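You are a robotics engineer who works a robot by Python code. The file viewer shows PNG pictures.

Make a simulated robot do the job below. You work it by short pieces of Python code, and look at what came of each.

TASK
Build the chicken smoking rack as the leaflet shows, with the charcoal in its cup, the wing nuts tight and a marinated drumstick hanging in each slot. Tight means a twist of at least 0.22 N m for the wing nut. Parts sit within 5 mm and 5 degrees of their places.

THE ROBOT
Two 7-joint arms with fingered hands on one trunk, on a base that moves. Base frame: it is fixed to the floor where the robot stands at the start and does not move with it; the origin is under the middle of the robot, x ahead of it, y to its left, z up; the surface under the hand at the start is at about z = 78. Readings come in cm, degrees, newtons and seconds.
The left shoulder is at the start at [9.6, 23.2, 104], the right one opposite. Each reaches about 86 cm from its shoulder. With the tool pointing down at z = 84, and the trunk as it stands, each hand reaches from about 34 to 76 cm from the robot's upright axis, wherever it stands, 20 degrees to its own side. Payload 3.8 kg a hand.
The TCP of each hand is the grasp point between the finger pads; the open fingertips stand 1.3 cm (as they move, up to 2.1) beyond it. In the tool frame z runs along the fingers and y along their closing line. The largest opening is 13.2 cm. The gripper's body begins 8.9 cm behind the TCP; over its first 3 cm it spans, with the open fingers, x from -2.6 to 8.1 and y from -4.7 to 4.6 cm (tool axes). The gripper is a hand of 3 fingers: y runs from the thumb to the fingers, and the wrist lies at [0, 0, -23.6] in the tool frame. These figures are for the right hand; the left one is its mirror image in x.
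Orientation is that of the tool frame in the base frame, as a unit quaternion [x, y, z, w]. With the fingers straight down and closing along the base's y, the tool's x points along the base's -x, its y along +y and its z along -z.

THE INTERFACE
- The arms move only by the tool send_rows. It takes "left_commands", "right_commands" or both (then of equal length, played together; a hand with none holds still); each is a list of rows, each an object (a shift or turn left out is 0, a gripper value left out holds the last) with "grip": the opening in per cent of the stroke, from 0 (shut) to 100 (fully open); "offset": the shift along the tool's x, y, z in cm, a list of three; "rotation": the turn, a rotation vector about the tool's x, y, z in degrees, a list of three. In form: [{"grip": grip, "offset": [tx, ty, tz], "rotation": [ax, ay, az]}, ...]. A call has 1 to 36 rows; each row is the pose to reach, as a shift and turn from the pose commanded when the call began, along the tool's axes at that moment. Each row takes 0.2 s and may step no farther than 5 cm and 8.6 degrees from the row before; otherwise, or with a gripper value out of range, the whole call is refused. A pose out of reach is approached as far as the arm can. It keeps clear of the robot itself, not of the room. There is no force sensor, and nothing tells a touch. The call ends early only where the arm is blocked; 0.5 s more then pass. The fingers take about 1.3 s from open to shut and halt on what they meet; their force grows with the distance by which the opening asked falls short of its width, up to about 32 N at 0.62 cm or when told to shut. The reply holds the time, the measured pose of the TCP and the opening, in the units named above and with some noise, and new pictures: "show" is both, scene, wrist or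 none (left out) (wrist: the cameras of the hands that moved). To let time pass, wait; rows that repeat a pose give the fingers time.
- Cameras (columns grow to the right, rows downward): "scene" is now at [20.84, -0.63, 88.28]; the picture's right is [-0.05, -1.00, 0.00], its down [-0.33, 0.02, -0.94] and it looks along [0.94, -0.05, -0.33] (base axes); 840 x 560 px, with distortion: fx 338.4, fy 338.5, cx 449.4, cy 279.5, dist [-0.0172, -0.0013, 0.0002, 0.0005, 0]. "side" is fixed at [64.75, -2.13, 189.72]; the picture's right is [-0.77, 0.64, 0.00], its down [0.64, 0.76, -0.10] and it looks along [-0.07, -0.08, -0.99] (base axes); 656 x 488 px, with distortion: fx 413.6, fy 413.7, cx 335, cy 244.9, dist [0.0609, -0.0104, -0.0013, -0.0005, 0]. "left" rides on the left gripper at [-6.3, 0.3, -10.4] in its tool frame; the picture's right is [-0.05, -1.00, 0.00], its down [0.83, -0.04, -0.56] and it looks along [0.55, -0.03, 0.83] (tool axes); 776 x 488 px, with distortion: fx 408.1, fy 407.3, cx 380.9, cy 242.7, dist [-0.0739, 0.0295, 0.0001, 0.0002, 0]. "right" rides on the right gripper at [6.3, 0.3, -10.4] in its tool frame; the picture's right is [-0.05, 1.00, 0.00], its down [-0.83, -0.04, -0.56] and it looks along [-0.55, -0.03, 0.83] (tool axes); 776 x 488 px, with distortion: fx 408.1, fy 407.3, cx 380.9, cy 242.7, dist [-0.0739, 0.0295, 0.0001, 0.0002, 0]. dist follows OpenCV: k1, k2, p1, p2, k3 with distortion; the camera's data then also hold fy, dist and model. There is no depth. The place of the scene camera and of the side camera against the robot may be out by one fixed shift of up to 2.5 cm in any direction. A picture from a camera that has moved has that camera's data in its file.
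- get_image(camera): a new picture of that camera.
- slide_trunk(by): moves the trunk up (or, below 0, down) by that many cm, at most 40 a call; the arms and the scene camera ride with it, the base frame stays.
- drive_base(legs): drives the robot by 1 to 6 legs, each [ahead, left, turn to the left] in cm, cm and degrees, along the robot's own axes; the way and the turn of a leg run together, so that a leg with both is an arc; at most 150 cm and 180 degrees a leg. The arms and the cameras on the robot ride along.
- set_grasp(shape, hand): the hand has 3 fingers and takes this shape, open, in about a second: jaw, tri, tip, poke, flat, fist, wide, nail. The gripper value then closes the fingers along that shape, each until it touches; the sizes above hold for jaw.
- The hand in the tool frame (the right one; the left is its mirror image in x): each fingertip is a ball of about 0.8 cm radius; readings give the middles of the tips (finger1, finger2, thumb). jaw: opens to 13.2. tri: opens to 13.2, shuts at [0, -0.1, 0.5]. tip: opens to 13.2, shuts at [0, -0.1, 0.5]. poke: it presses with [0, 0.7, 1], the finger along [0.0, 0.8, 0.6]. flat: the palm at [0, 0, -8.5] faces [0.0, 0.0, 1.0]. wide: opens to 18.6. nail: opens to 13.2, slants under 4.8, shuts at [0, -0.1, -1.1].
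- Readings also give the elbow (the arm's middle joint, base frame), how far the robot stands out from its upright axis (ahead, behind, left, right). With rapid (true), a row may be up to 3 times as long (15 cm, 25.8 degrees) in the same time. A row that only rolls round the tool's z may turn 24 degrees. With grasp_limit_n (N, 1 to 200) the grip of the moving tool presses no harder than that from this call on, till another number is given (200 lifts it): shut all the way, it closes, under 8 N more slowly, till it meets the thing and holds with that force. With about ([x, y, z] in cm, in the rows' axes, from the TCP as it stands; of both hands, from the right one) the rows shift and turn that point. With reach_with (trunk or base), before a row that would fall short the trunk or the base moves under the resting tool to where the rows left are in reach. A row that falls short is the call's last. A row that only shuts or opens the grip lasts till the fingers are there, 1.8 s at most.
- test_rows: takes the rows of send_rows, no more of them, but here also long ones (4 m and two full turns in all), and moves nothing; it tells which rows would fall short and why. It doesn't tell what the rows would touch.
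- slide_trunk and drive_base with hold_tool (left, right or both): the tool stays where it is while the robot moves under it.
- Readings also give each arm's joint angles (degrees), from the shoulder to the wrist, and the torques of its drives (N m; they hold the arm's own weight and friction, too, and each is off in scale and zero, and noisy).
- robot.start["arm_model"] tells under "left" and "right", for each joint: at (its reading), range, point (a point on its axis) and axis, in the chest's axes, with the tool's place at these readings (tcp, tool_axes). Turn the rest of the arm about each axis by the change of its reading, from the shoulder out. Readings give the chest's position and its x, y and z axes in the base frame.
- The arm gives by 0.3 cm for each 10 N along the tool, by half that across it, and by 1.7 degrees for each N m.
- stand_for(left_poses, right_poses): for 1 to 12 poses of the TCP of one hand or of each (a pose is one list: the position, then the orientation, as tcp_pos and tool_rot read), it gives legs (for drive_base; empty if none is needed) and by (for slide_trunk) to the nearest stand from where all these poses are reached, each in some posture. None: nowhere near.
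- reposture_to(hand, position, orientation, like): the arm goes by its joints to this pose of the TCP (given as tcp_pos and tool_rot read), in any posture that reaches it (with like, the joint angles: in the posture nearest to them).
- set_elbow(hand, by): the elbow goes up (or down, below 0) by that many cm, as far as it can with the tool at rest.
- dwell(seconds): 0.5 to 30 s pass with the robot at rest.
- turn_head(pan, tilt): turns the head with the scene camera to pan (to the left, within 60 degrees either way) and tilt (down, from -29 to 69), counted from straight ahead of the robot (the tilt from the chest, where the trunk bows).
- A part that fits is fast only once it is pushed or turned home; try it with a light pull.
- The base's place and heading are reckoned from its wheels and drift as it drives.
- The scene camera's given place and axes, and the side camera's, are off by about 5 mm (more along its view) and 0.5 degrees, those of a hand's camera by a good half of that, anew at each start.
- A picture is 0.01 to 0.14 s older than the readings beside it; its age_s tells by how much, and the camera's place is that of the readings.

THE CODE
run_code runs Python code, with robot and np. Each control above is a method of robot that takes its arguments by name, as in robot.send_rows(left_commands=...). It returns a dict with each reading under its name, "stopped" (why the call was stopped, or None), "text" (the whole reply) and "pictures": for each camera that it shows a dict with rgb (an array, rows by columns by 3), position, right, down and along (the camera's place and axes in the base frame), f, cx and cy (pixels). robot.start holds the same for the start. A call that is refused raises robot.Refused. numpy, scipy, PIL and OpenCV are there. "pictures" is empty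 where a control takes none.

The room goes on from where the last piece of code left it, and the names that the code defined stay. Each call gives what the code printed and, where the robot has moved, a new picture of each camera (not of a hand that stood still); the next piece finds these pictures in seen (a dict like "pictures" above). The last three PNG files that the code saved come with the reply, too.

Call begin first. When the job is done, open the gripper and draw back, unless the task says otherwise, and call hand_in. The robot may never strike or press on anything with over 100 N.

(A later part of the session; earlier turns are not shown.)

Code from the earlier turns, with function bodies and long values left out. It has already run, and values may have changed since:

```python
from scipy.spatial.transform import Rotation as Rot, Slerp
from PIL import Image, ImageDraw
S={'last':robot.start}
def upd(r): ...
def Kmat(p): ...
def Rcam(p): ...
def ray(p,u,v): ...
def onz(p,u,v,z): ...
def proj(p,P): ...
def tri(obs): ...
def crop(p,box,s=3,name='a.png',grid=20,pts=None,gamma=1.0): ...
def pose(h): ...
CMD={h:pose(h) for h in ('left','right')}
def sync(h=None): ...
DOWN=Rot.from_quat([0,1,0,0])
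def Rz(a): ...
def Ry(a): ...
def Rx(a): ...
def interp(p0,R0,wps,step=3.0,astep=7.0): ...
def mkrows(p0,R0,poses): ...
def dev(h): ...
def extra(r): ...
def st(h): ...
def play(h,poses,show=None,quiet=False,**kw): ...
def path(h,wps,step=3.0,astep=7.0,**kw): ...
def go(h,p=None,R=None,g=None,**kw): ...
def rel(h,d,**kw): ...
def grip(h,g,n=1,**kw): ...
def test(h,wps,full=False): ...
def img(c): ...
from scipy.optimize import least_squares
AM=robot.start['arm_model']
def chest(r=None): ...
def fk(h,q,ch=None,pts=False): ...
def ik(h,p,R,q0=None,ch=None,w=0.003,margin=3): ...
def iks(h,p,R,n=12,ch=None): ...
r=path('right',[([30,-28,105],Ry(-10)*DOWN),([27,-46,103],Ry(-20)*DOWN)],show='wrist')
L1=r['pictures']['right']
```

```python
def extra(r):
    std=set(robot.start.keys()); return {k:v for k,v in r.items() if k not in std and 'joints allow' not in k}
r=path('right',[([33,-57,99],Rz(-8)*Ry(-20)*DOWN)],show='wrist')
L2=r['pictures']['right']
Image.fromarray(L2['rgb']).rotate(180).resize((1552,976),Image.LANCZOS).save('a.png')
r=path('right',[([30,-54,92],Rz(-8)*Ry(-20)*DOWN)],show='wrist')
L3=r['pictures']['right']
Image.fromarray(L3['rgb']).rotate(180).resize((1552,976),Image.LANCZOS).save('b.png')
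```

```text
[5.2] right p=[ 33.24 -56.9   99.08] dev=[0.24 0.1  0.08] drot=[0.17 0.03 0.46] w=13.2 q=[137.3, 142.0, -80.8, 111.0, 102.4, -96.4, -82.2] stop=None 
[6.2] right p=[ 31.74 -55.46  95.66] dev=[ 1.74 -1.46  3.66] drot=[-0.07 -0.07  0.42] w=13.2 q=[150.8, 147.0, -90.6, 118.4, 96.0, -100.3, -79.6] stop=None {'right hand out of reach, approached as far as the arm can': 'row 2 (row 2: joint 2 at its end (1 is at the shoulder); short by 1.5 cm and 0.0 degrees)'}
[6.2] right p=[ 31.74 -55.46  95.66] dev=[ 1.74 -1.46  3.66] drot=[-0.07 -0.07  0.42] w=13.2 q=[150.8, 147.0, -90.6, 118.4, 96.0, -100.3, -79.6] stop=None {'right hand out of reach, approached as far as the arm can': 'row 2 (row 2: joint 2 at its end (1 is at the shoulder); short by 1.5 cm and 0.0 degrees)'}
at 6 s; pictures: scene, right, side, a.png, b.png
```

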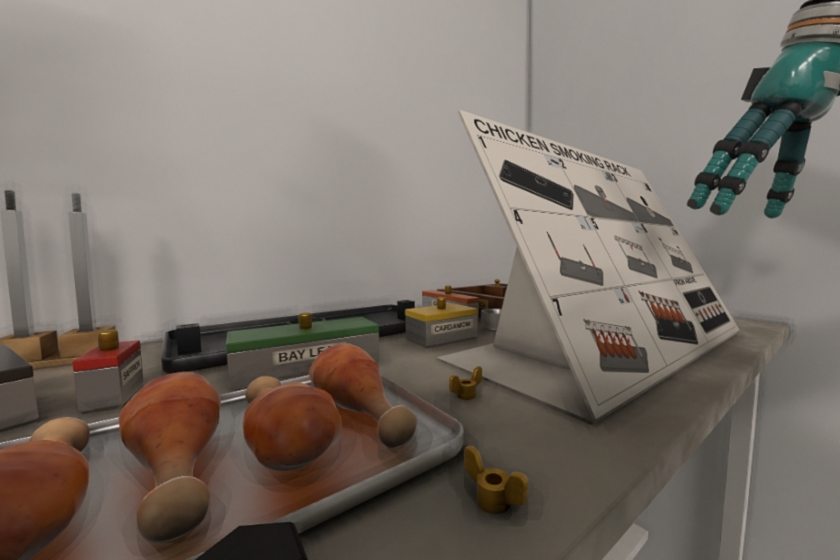

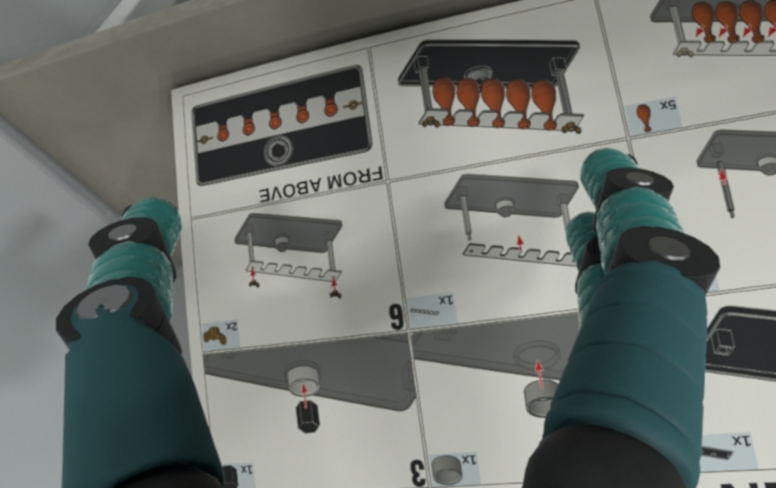

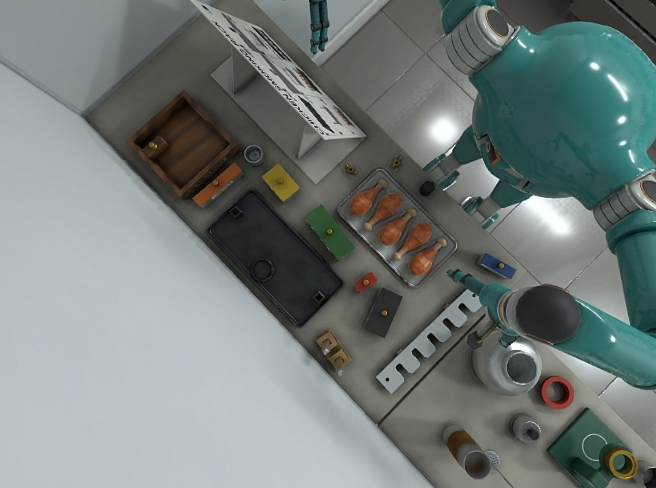

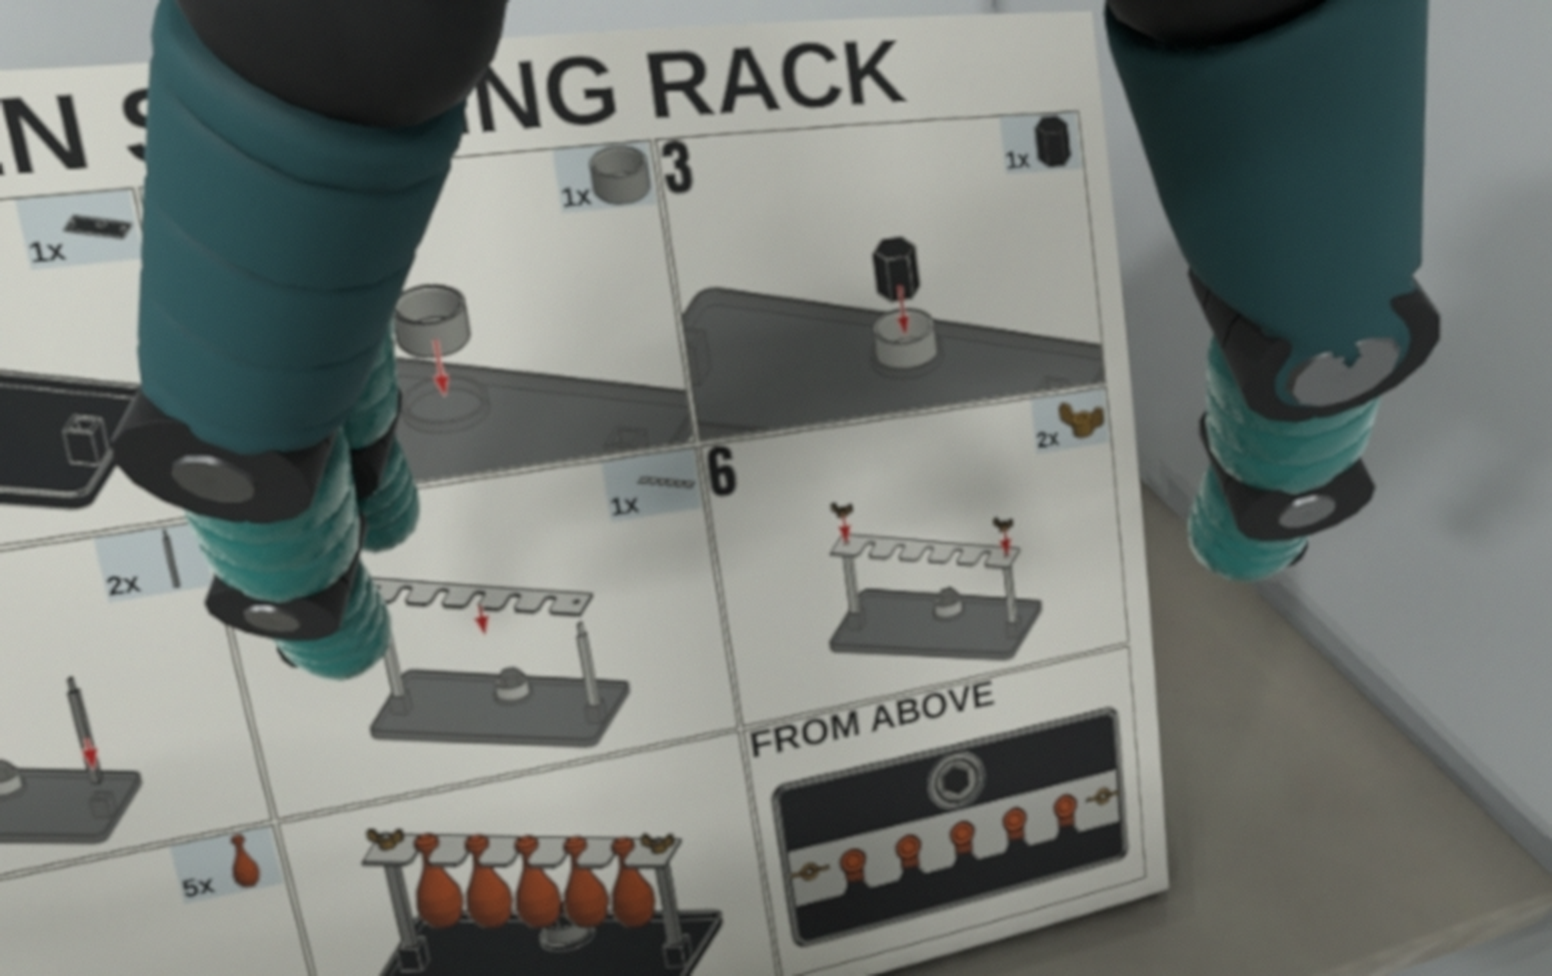

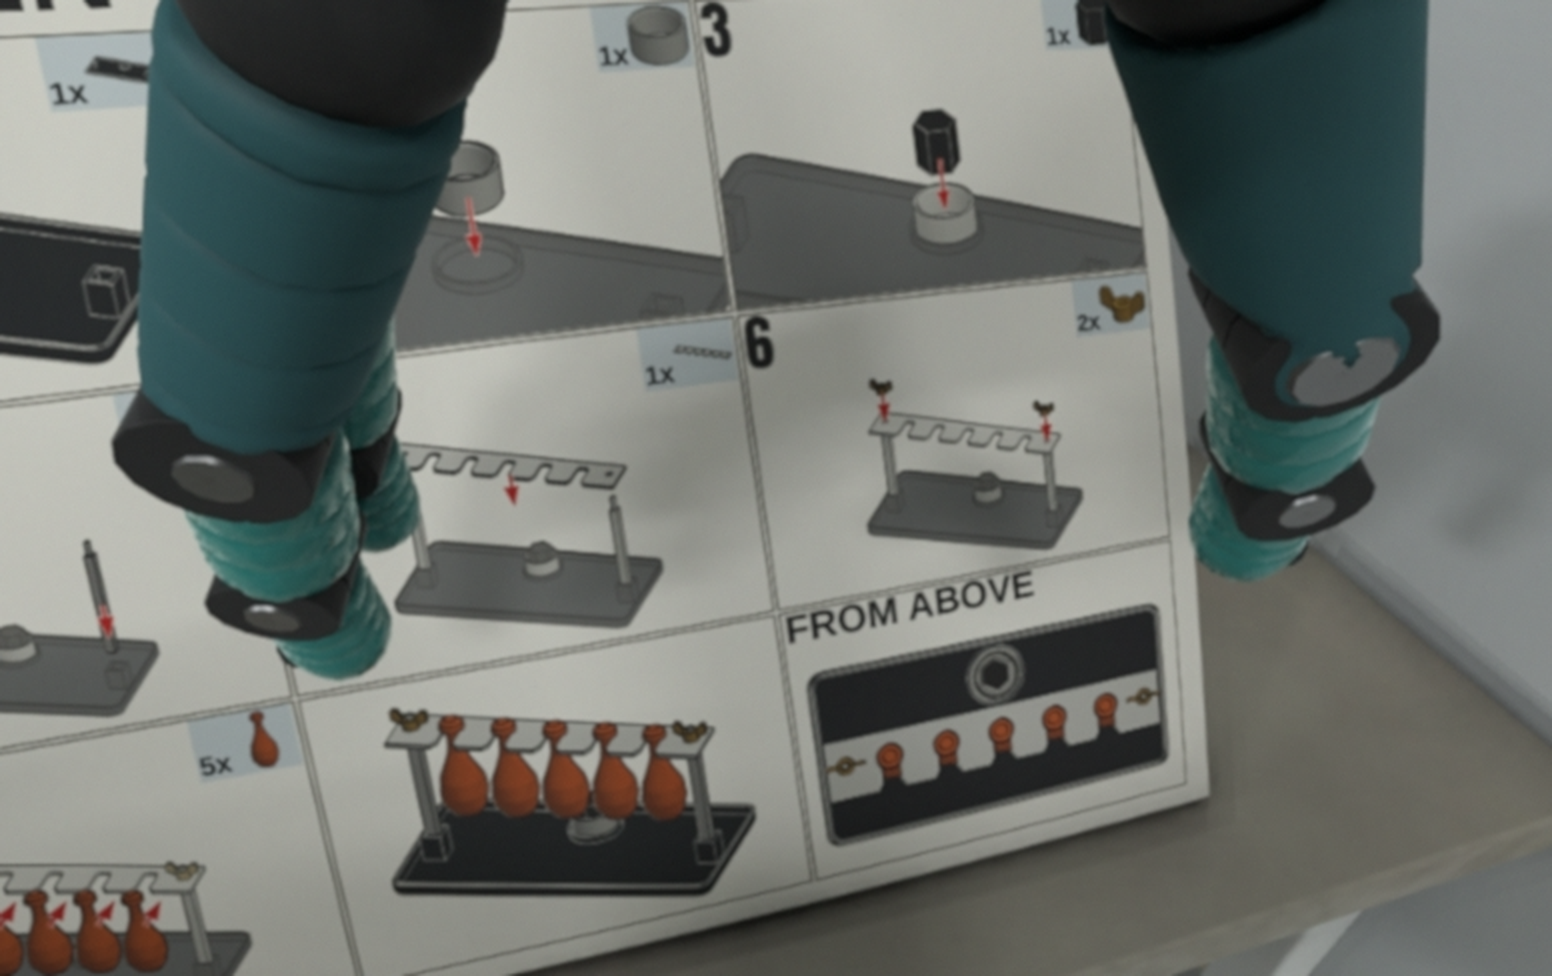

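```python
sync('right')
def play(h,poses,show=None,quiet=False,**kw):
    r=None
    while poses:
        ch,poses=poses[:36],poses[36:]
        p0,R0=CMD[h]
        a={h+'_commands':mkrows(p0,R0,ch)}
        if show and not poses: a['show']=show
        r=upd(robot.send_rows(**a,**kw))
        CMD[h]=(ch[-1][0],ch[-1][1])
        ex=extra(r)
        if r['stopped'] or any('out of reach' in k for k in ex):
            st(h); sync(h); raise RuntimeError('stopped: '+str(r['stopped'])+str(ex))
    if not quiet: st(h)
    return r
path('right',[([33,-54,104],Ry(-20)*DOWN),([36,-34,111],Ry(-20)*DOWN),([50,-18,112],Ry(-20)*DOWN)])
print(S['last']['chest position'],S['last']['chest axes'])
def ps(p,R): return [float(x) for x in p]+[float(x) for x in R.as_quat()]
for nm,L in dict(a=[ps([76.6,-18.3,82],DOWN),ps([58.4,-43.5,81],DOWN)],b=[ps([72,-34.7,101],DOWN),ps([72,-34.7,96],DOWN)],c=[ps([69.7,-3,101],DOWN)],d=[ps([29,-6.6,81],DOWN),ps([30,-17,80],DOWN)]).items():
    print(nm,robot.stand_for(right_poses=L)['text'])
for p in ([76.6,-18.3,82],[72,-34.7,99],[58.4,-43.5,81],[30,-17,80]):
    print(p)
    for q,e in iks('right',p,DOWN,8): print('  ',q,e)
```

```text
[10.4] right p=[ 50.03 -18.02 112.27] dev=[ 0.03 -0.02  0.27] drot=[-0.05  0.08 -0.36] w=13.2 q=[146.1, 71.8, -65.7, 98.7, 105.0, -109.0, -26.8] stop=None 
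[5.16, -0.01, 102.51] [[0.858, 0.0, -0.5136], [0.0, 1.0, 0.0], [0.5136, 0.0, 0.858]]
a legs: [[7.5, -7.5, 0.0], [0.0, 0.0, 30.0]]
by: 0.0
b legs: [[15.0, -15.0, 0.0], [0.0, 0.0, 15.0]]
by: 0.0
c legs: [[15.0, -7.5, 0.0], [0.0, 0.0, 15.0]]
by: 10.0
d legs: []
by: 0.0
[76.6, -18.3, 82]
[72, -34.7, 99]
[58.4, -43.5, 81]
   [ 86.13  77.74 -42.09  75.23 -95.73  98.38 107.06] [ 29.34 -49.33 100.61]
   [107.61  84.06 -78.24  75.98 -80.51  85.   106.68] [ 29.11 -49.21 106.76]
   [105.79  13.02  75.45  75.93 114.99 112.    32.33] [ 41.13 -21.21  94.64]
   [  78.54   70.61  -24.05   74.76   72.85 -107.29  -74.84] [ 29.98 -48.27  96.63]
   [-40.81 142.98  47.57  63.33 128.39 -70.35 -84.95] [ 29.63 -43.69 112.91]
   [ 105.78   13.03   75.47   75.94  -65.01 -112.   -147.69] [ 41.13 -21.21  94.64]
   [  76.22   66.21  -15.74   74.62   66.02 -112.    -76.73] [ 30.48 -47.3   94.6 ]
[30, -17, 80]
at 10 s; pictures: scene, right, side
```

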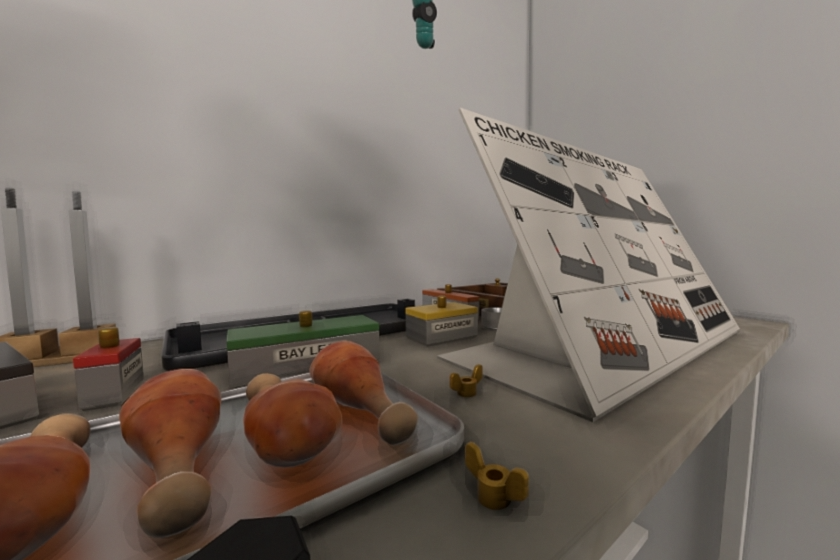

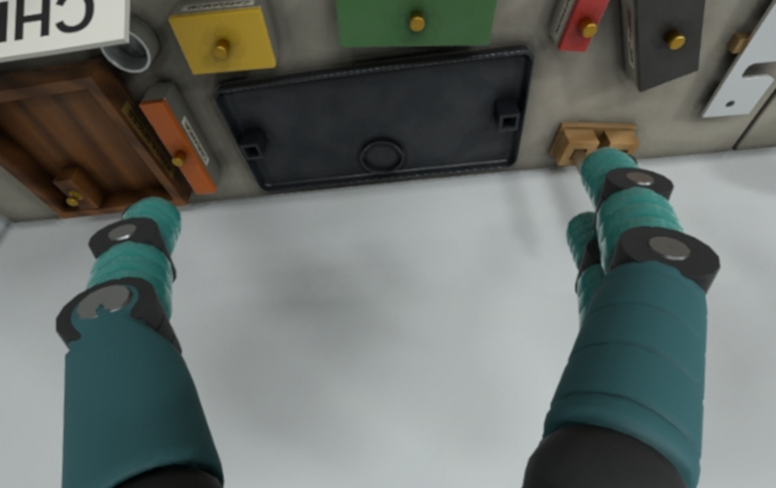

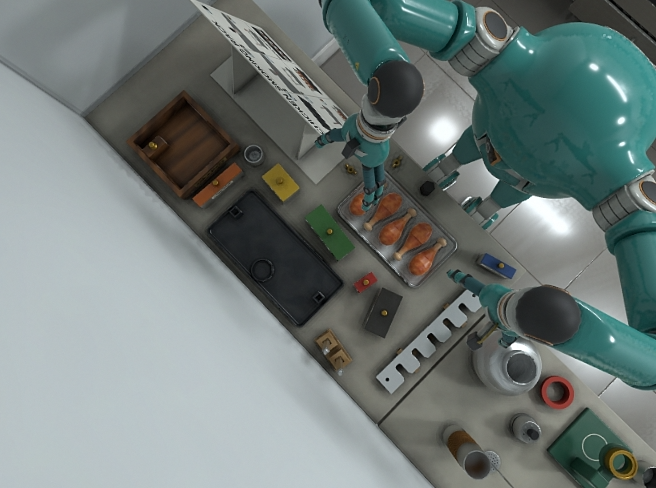

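```python
S1=seen['right']
r=upd(robot.slide_trunk(by=10)); print(r['text']); sync()
```

```text
time_s: 12.1
left_tcp_pos: [47.34, 16.78, 121.09]
left_tool_rot: [0.0, 1.0, 0.0, -0.001]
left_grip_width: 13.21
left_shape: jaw
left_fingertips: [[-1.16, 7.4, 0.56], [1.13, 7.37, 0.63], [0.03, -7.52, 0.33]]
left_joint angles: [134.5, 61.8, -70.7, 81.6, -63.0, 115.1, -32.5]
left_joint torques: [10.76, 2.85, 3.67, -2.47, 0.05, 0.04, 0.09]
left_elbow: [30.7, 37.61, 130.67]
right_tcp_pos: [50.2, -18.12, 121.86]
right_tool_rot: [0.002, 0.985, 0.0, 0.172]
right_grip_width: 13.2
right_shape: jaw
right_fingertips: [[1.13, 7.36, 0.5], [-1.2, 7.45, 0.55], [-0.02, -7.51, 0.37]]
right_joint angles: [122.2, 63.8, -49.1, 94.3, 95.8, -115.1, -29.3]
right_joint torques: [15.01, 3.2, 5.11, -1.19, -0.12, 0.08, 0.02]
right_elbow: [31.7, -40.06, 126.66]
trunk travel left (down, up): [-42.5, 5.7]
robot x, y, heading: [0.11, 0.12, 0.0]
stands out: [56.0, 28.0, 44.6, 47.7]
chest position: [2.36, 0.03, 112.77]
chest axes: [[0.9389, 0.0, -0.3442], [0.0, 1.0, 0.0], [0.3442, 0.0, 0.9389]]
head pan, tilt: [-34.4, 5.0]
at 12 s; pictures: scene, right, left, side
```

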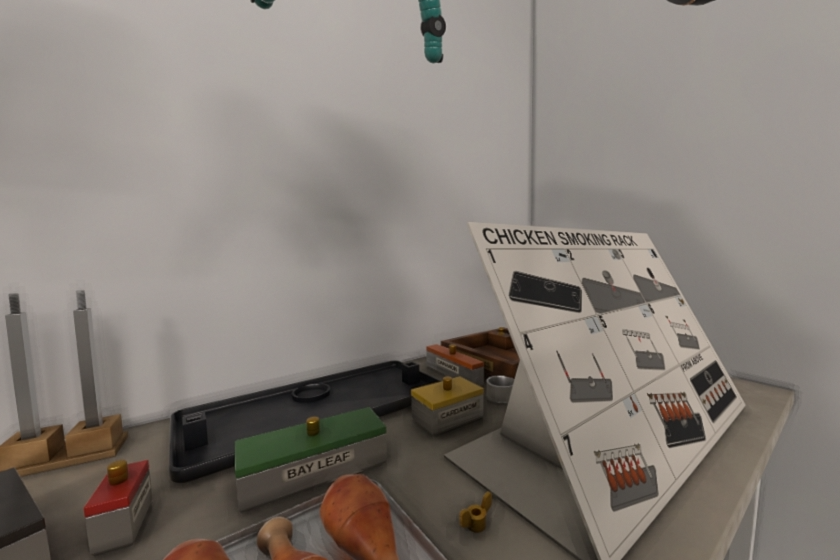

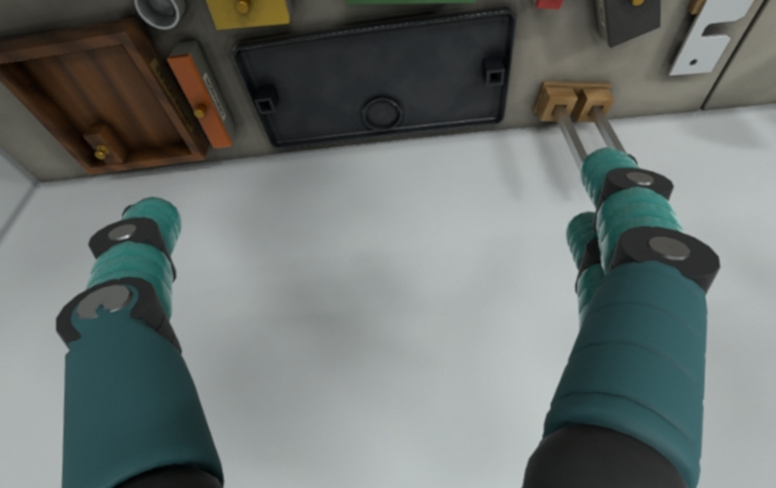

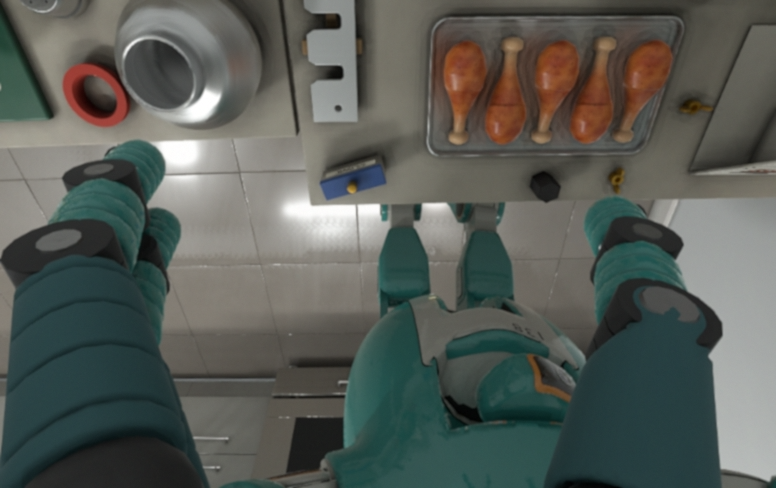

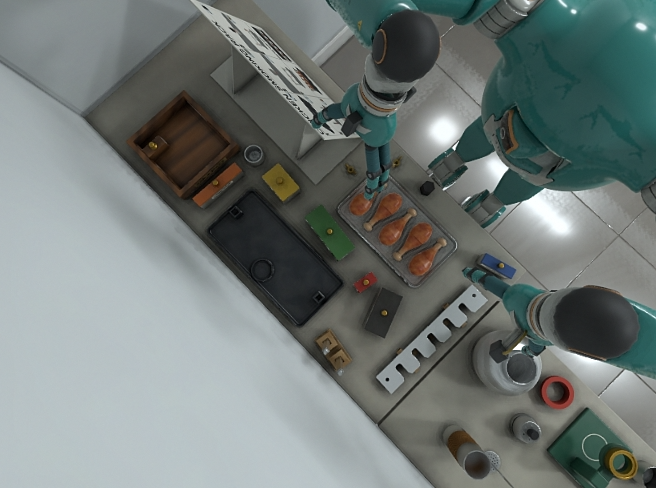

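```python
S2=dict(seen)
print(seen['scene']['position'])
Rv=Rx(25)*Rz(90)*DOWN
print(Rv.apply([-0.55,-0.03,0.83]), Rv.apply([6.3,.3,-10.4]))
test('right',[([42,-26,116],Rz(40)*DOWN),([30,-34,108],Rv),([24,-36,100],Rv)])
```

```text
[ 20.25  -6.78 102.67]
[ 0.03  0.85 -0.52] [ -0.3  -10.1    6.76]
every row is in reach
right fingertips at the last pose, as now bent (base frame): [[16.6, -36.9, 99.1], [16.6, -34.7, 100.1], [31.5, -35.9, 99.7]]
at 12 s; pictures: scene, side
```

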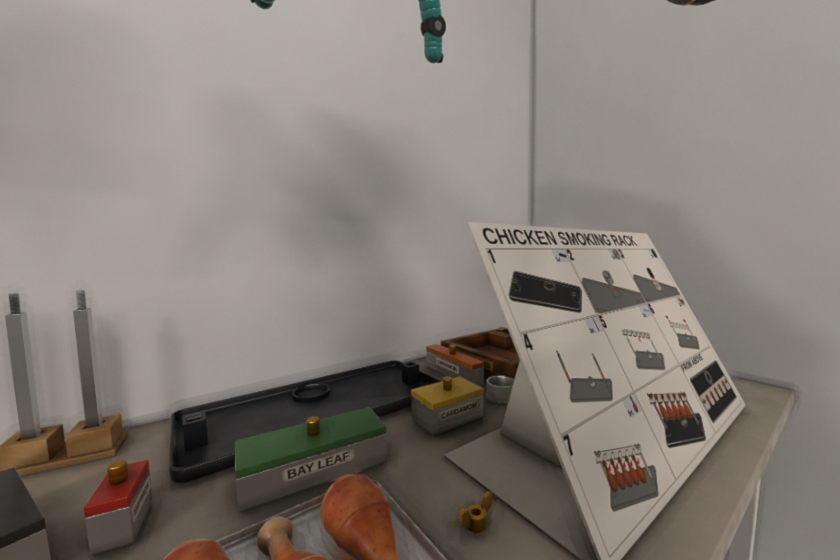

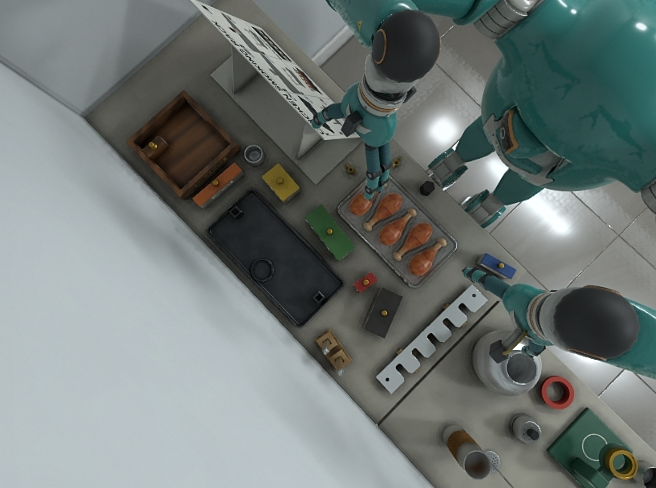

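```python
r=path('right',[([42,-26,116],Rz(40)*DOWN),([28,-34,110],Rv),([22,-36,100],Rv)],show='wrist')
B1=r['pictures']['right']
pts=[[x,0,z] for x in (0,10,20,30) for z in (60,70,78,90,100)]
im=crop(B1,(0,0,776,488),2,'a.png',0,proj(B1,pts)); im.rotate(180).save('a.png')
```

```text
[16.4] right p=[ 21.98 -35.85 100.12] dev=[-0.02  0.15  0.12] drot=[ 0.42 -0.1   0.06] w=13.2 q=[112.7, 144.4, -90.0, 137.4, 130.6, -82.0, -165.6] stop=None
at 16 s; pictures: scene, right, side, a.png
```

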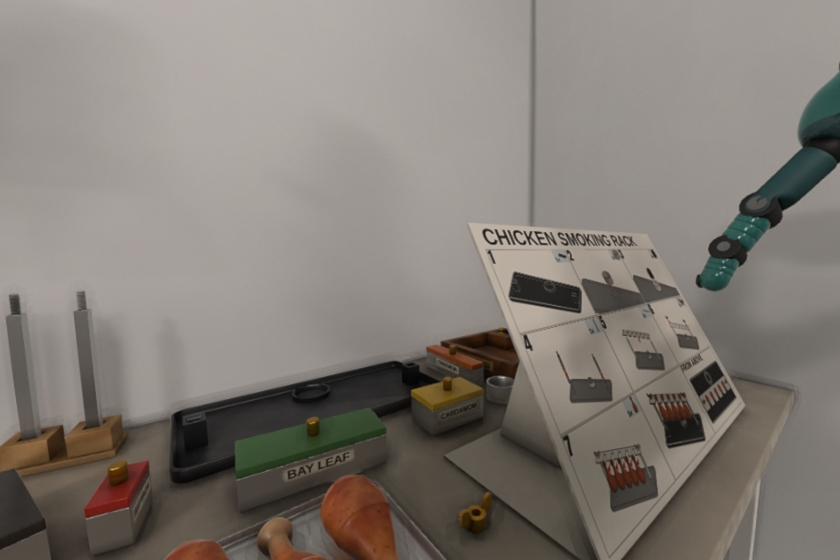

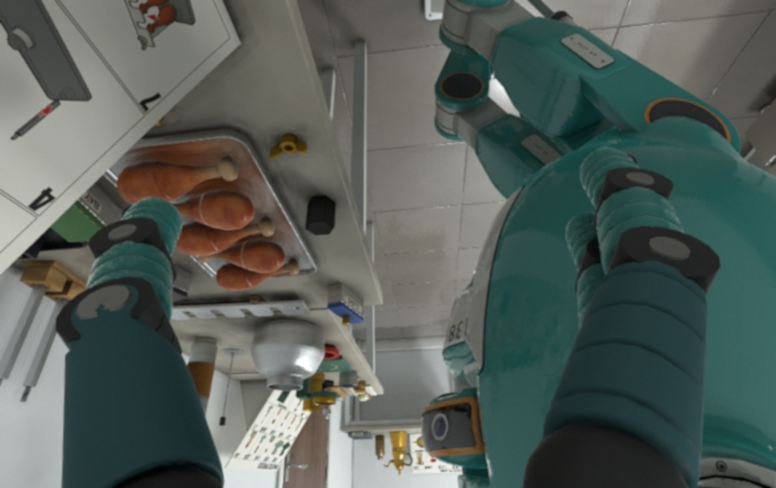

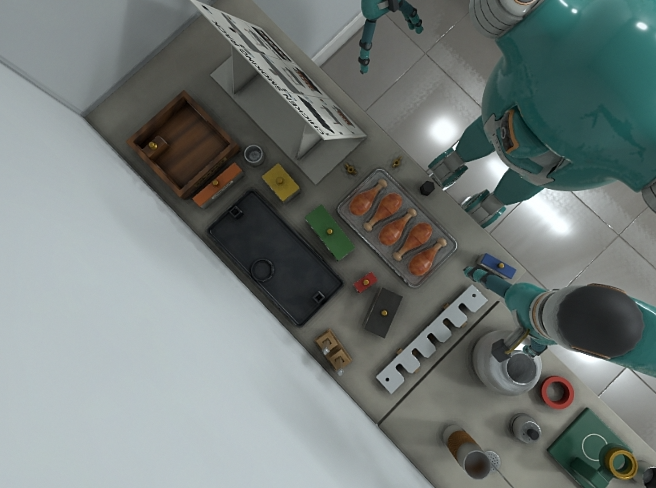

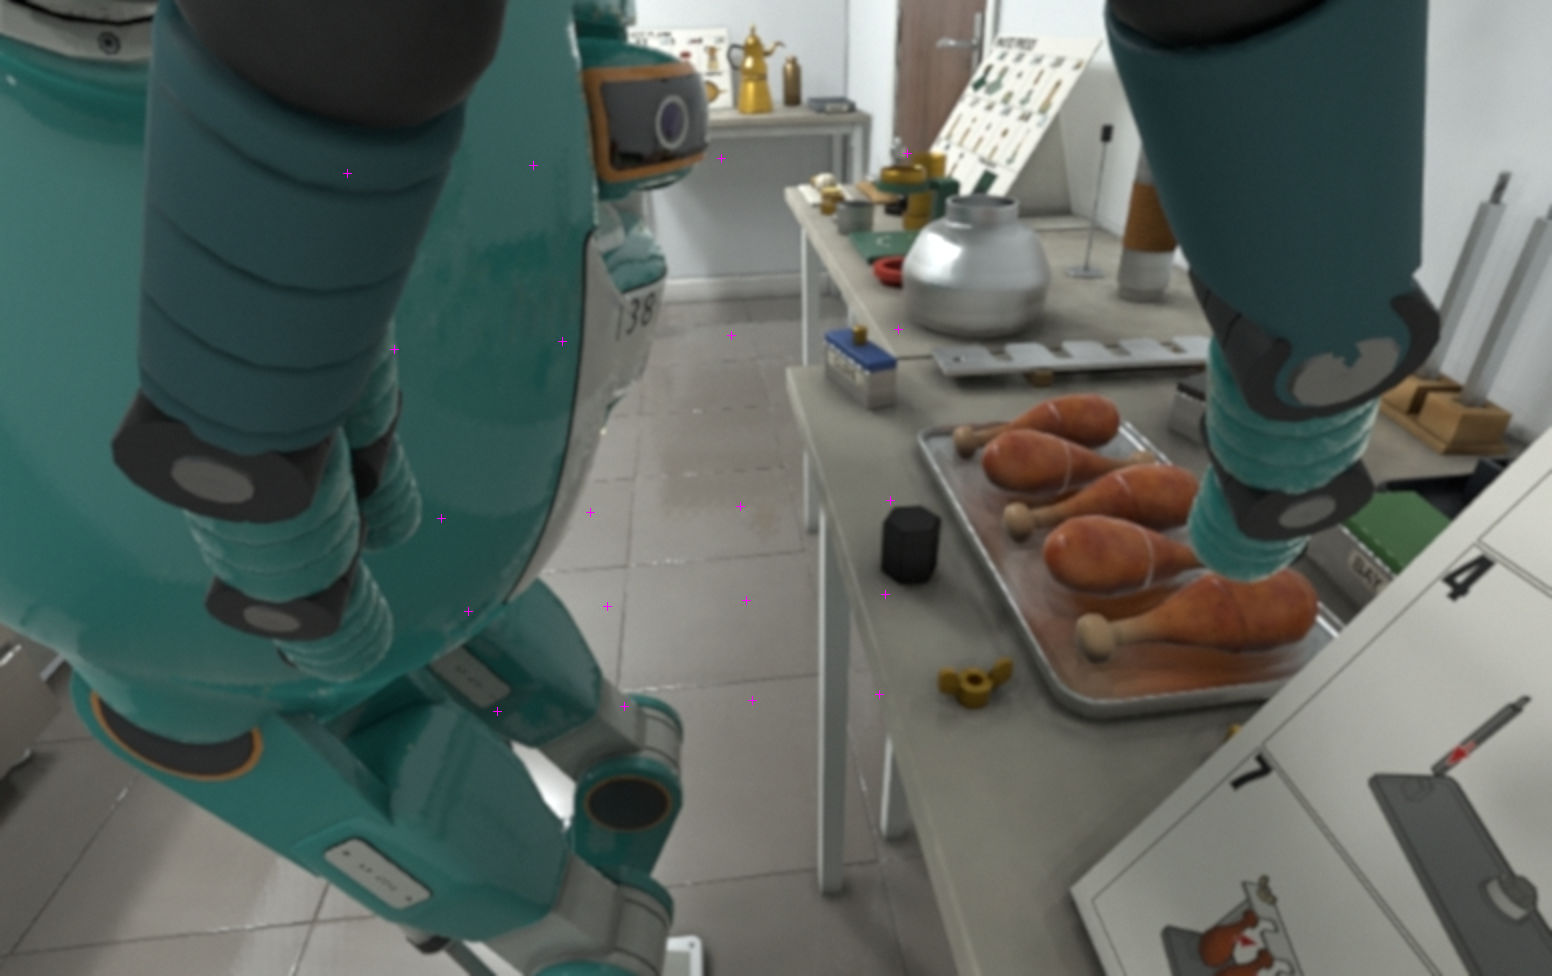

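```python
CAL={'right':[],'left':[]}
def snap(h):
    r=upd(robot.get_image(camera=h)); p=dict(r['pictures'][h]); 
    if h in ('left','right'): p['tcp']=pose(h)
    return p
p=snap('right'); print(p.keys(), S['last']['time_s'])
T,R=p['tcp']; print(R.inv().apply(p['position']-T), R.inv().as_matrix()@Rcam(p))
CAL['right'].append(p)
views=[([26,-40,104],Rz(45)*Ry(-10)*DOWN),([27,-44,102],Ry(-20)*DOWN),([32,-44,104],Rz(-35)*Ry(-15)*DOWN),([34,-36,108],Rz(-65)*Ry(-10)*DOWN),([36,-40,112],DOWN),([38,-30,112],Rz(-30)*DOWN),([40,-22,106],Rz(-80)*DOWN)]
test('right',views)
```

```text
dict_keys(['position', 'right', 'down', 'along', 'f', 'cx', 'cy', 'fy', 'dist', 'model', 'age_s', 'rgb', 'tcp']) 16.4
[  6.46   0.41 -10.51] [[-0.05 -0.83 -0.55]
 [ 1.   -0.04 -0.03]
 [ 0.   -0.55  0.83]]
right hand would fall short: row 2 (row 2: joint 2 at its end (1 is at the shoulder); short by 1.4 cm and 14.0 degrees; another posture of the arm reaches the last pose; with reach_with the robot looks for a place from which the rows are in reach)
right fingertips at the last pose, as now bent (base frame): [[47.1, -19.6, 105.6], [47.5, -22.0, 105.6], [32.6, -23.4, 105.7]]
at 16 s; pictures: scene, side
```

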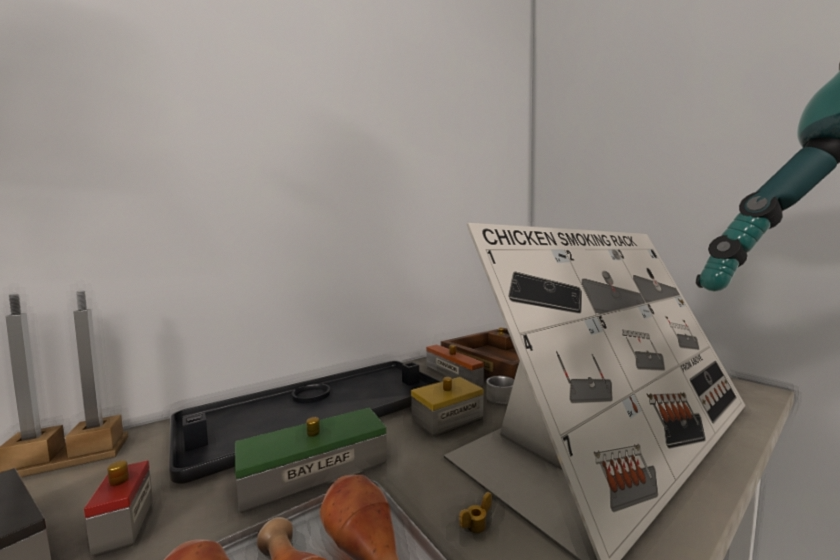

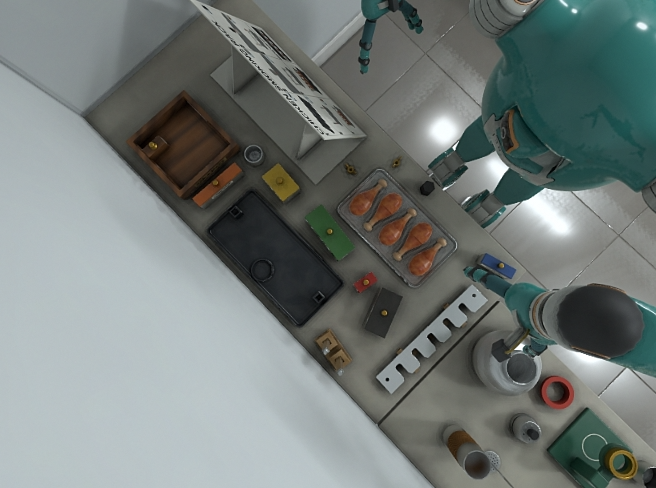

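```python
views=[([26,-40,104],Rz(45)*Ry(-10)*DOWN),([31,-42,105],Rz(10)*Ry(-15)*DOWN),([33,-44,105],Rz(-35)*Ry(-12)*DOWN),([34,-36,108],Rz(-65)*Ry(-10)*DOWN),([36,-40,112],DOWN),([38,-30,112],Rz(-30)*DOWN),([38,-20,106],Rz(-80)*DOWN)]
r=test('right',views)
if 'every row' in r['text']:
    for v in views:
        go('right',*v); robot.dwell(seconds=0.5); p=snap('right'); CAL['right'].append(p)
        T,R=p['tcp']; print('   ',R.inv().apply(p['position']-T), np.degrees(Rot.from_matrix(R.inv().as_matrix()@Rcam(p)).as_rotvec()))
    ims=[p['rgb'] for p in CAL['right']]
    Image.fromarray(np.vstack([np.hstack(ims[i:i+2]) for i in range(0,8,2)])).save('a.png')
```

```text
every row is in reach
right fingertips at the last pose, as now bent (base frame): [[45.1, -17.6, 105.6], [45.5, -20.0, 105.6], [30.6, -21.3, 105.7]]
[18.1] right p=[ 25.99 -39.96 104.28] dev=[-0.01  0.04  0.28] drot=[ 0.19 -0.22 -0.27] w=13.2 q=[102.9, 141.1, -69.0, 136.3, 123.2, -83.0, -113.6] stop=None 
    [  6.51   0.42 -10.14] [-25.88 -27.33  89.82]
[20.2] right p=[ 31.02 -42.04 105.11] dev=[ 0.02 -0.04  0.11] drot=[ 0.01  0.01 -0.39] w=13.2 q=[96.8, 137.6, -64.4, 132.9, 116.9, -76.0, -77.8] stop=None 
    [  6.29   0.25 -10.35] [-25.94 -27.18  90.01]
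[22.4] right p=[ 32.94 -44.16 105.16] dev=[-0.06 -0.16  0.16] drot=[ 0.08  0.05 -0.12] w=13.2 q=[86.7, 129.3, -53.7, 128.9, 110.1, -83.8, -27.4] stop=None 
    [  6.28   0.45 -10.55] [-25.88 -27.28  89.84]
[24.3] right p=[ 33.95 -36.11 107.99] dev=[-0.05 -0.11 -0.01] drot=[-0.04 -0.06 -0.24] w=13.2 q=[87.5, 105.9, -36.0, 128.2, 112.5, -107.1, 26.1] stop=None 
    [  6.27   0.43 -10.45] [-25.92 -27.2   89.79]
[27.3] right p=[ 35.91 -40.2  111.95] dev=[-0.09 -0.2  -0.05] drot=[-0.11 -0.11  0.11] w=13.2 q=[84.9, 107.9, -34.0, 110.4, 117.5, -110.8, -54.7] stop=None 
    [  6.21   0.26 -10.36] [-25.92 -27.2   90.25]
[29.2] right p=[ 37.88 -30.01 112.05] dev=[-0.12 -0.01  0.05] drot=[-0.25 -0.05 -0.27] w=13.2 q=[102.9, 90.4, -45.1, 114.6, 117.5, -113.0, -2.5] stop=None 
    [  6.25   0.33 -10.52] [-25.99 -27.11  90.04]
[31.7] right p=[ 37.96 -20.04 106.17] dev=[-0.04 -0.04  0.17] drot=[-0.24 -0.1  -0.02] w=13.2 q=[107.4, 77.3, -55.9, 122.7, 113.4, -102.3, 64.3] stop=None 
    [  6.23   0.25 -10.33] [-25.92 -27.31  89.99]
at 32 s; pictures: scene, right, side, a.png
```

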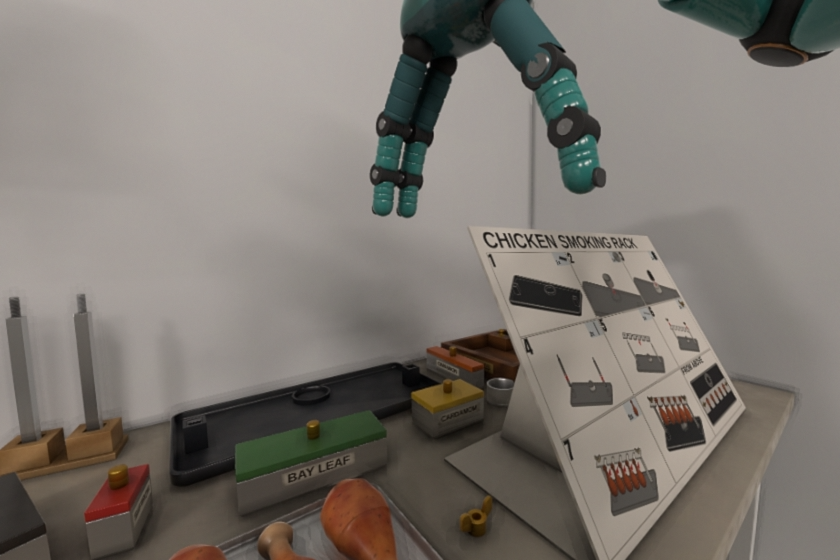

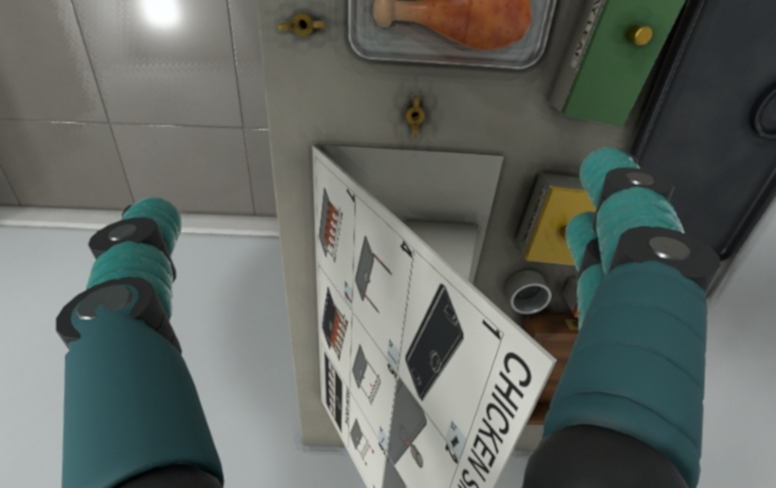

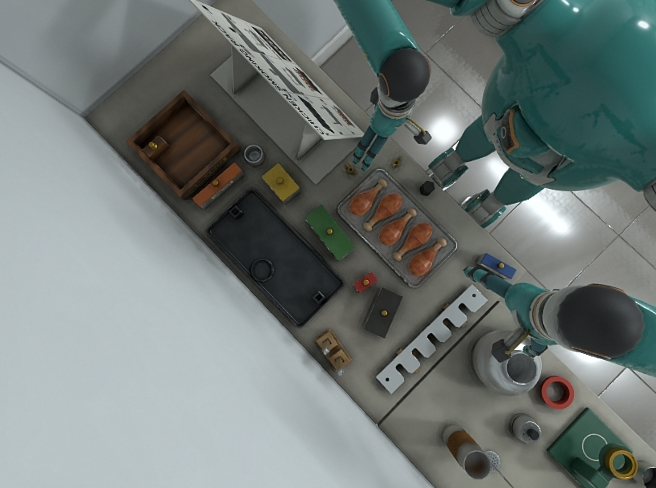

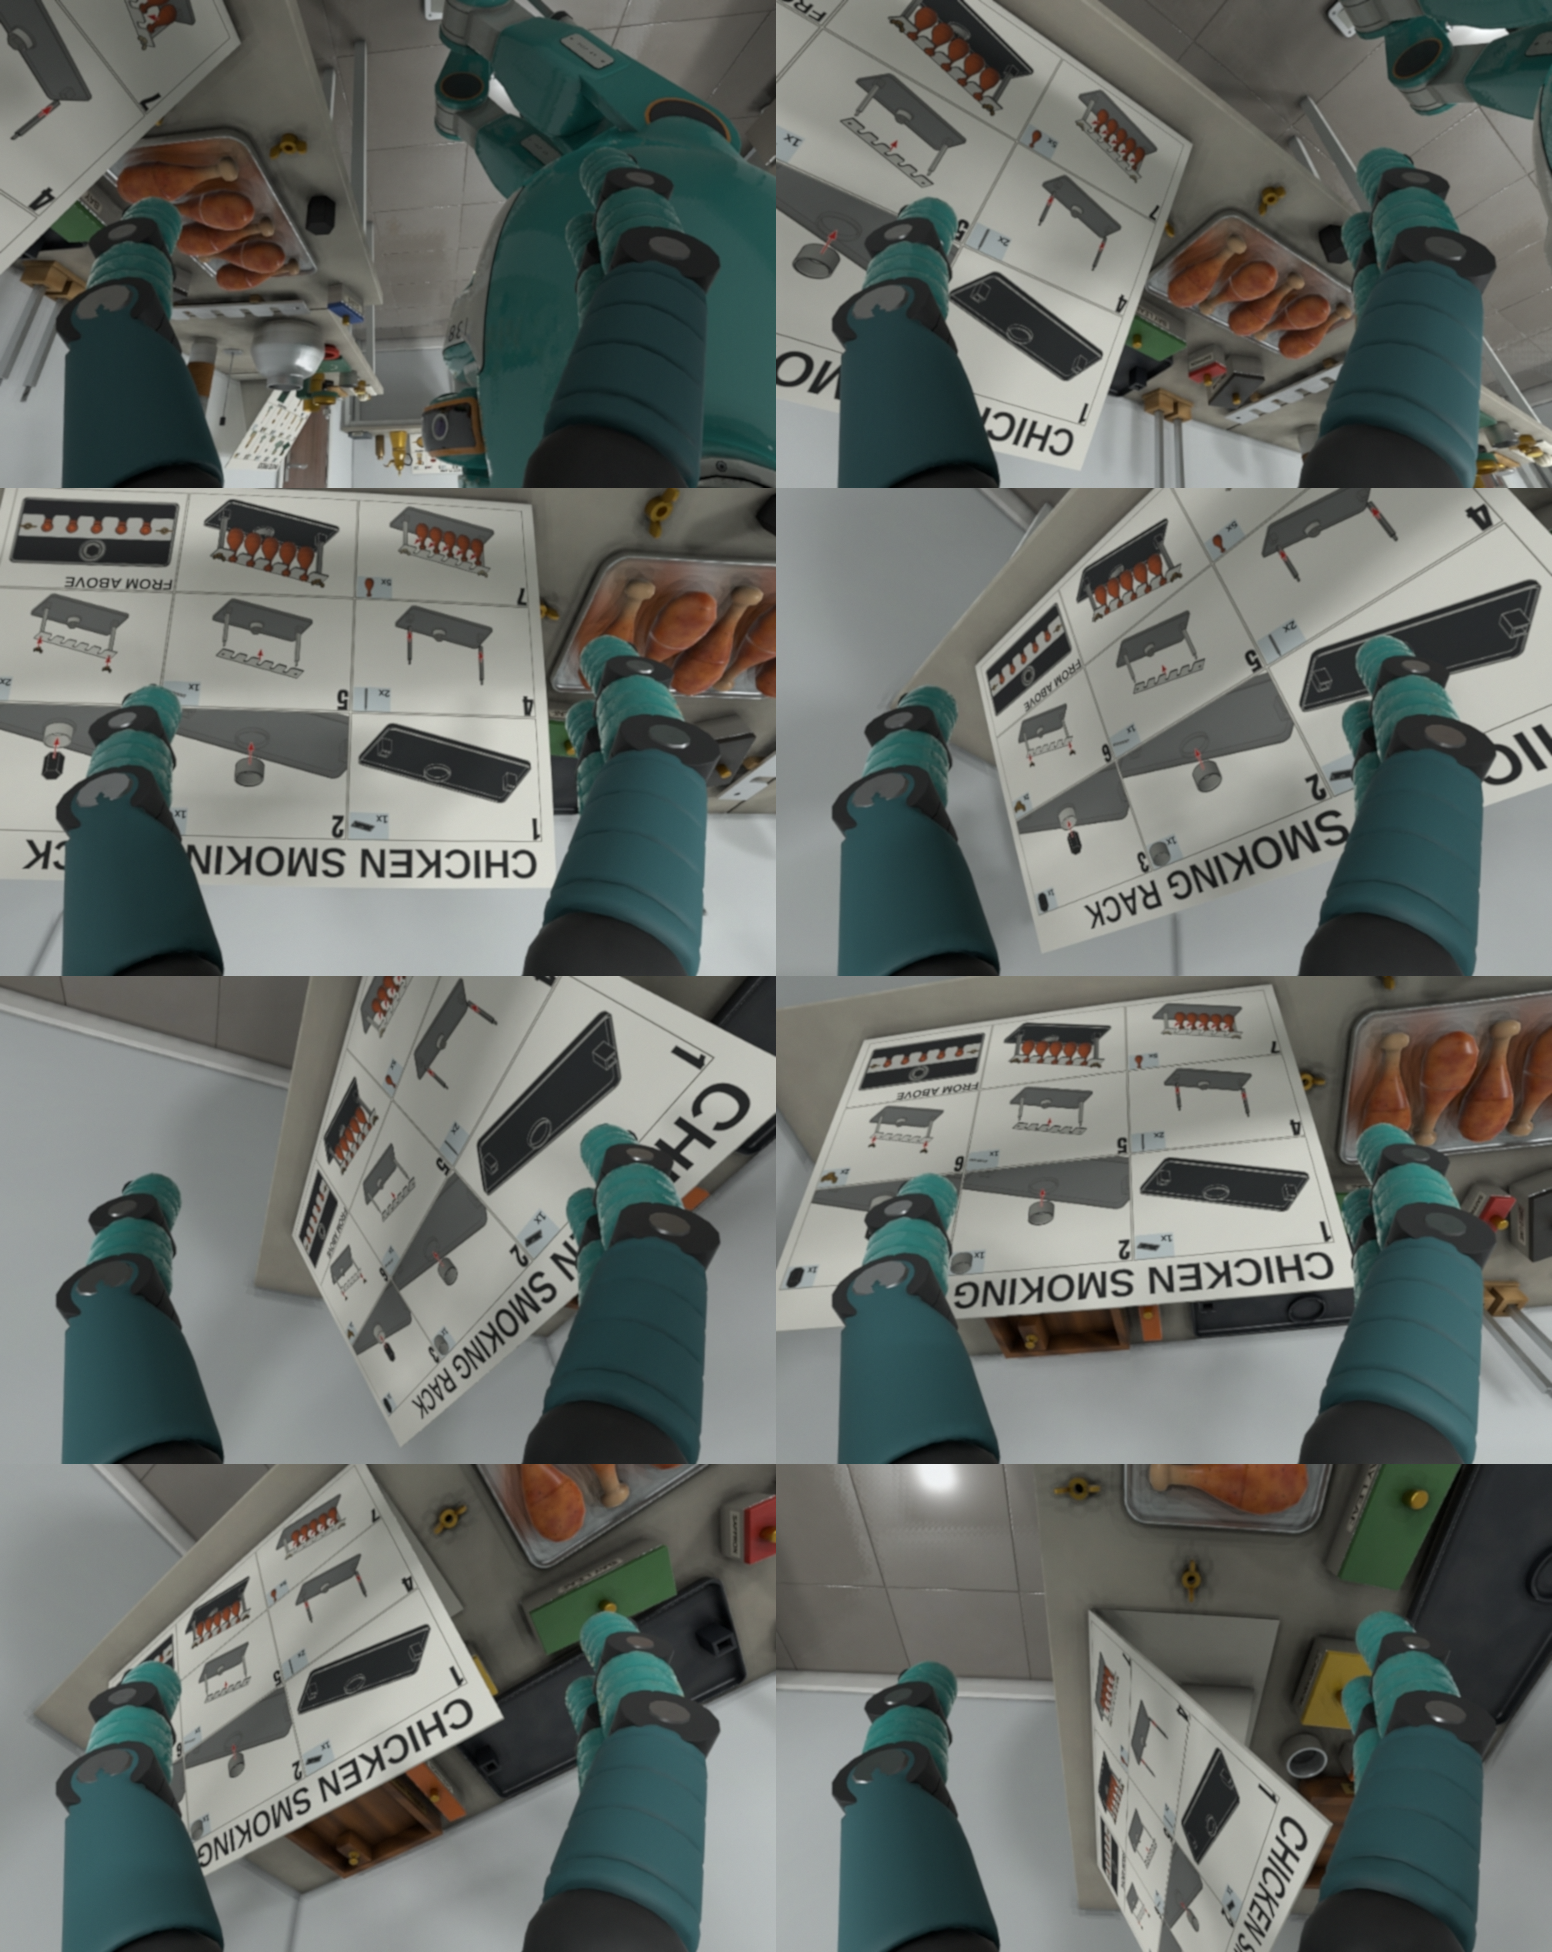

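```python
r=robot.get_image(camera='right'); print(r.keys()); print(r['text'])
for i in range(4):
    r=upd(robot.dwell(seconds=0.5)); p=robot.get_image(camera='right')['pictures']['right']; T,R=pose('right')
    print(r['time_s'],T,r['right_tool_rot'],p['position'],R.inv().apply(p['position']-T), np.degrees(Rot.from_matrix(R.inv().as_matrix()@Rcam(p)).as_rotvec()), r['chest position'])
print(CMD['right'][0])
```

```text
dict_keys(['stopped', 'text', 'taken', 'pictures'])
taken
32.7 [ 37.95 -20.08 106.17] [0.643, 0.766, -0.001, 0.002] [ 37.11 -13.83 116.46] [  6.26   0.27 -10.32] [-25.92 -27.32  89.98] [2.21, -0.02, 113.13]
33.2 [ 37.95 -20.08 106.17] [0.643, 0.766, -0.001, 0.002] [ 37.12 -13.83 116.47] [  6.25   0.28 -10.33] [-25.92 -27.32  89.98] [2.21, -0.02, 113.13]
33.7 [ 37.95 -20.08 106.17] [0.643, 0.766, -0.001, 0.002] [ 37.11 -13.83 116.47] [  6.26   0.27 -10.33] [-25.92 -27.32  89.98] [2.21, -0.02, 113.13]
34.2 [ 37.95 -20.08 106.17] [0.643, 0.766, -0.001, 0.002] [ 37.11 -13.83 116.47] [  6.26   0.27 -10.33] [-25.92 -27.32  89.97] [2.21, -0.02, 113.13]
[ 38. -20. 106.]
at 34 s; pictures: scene, side
```

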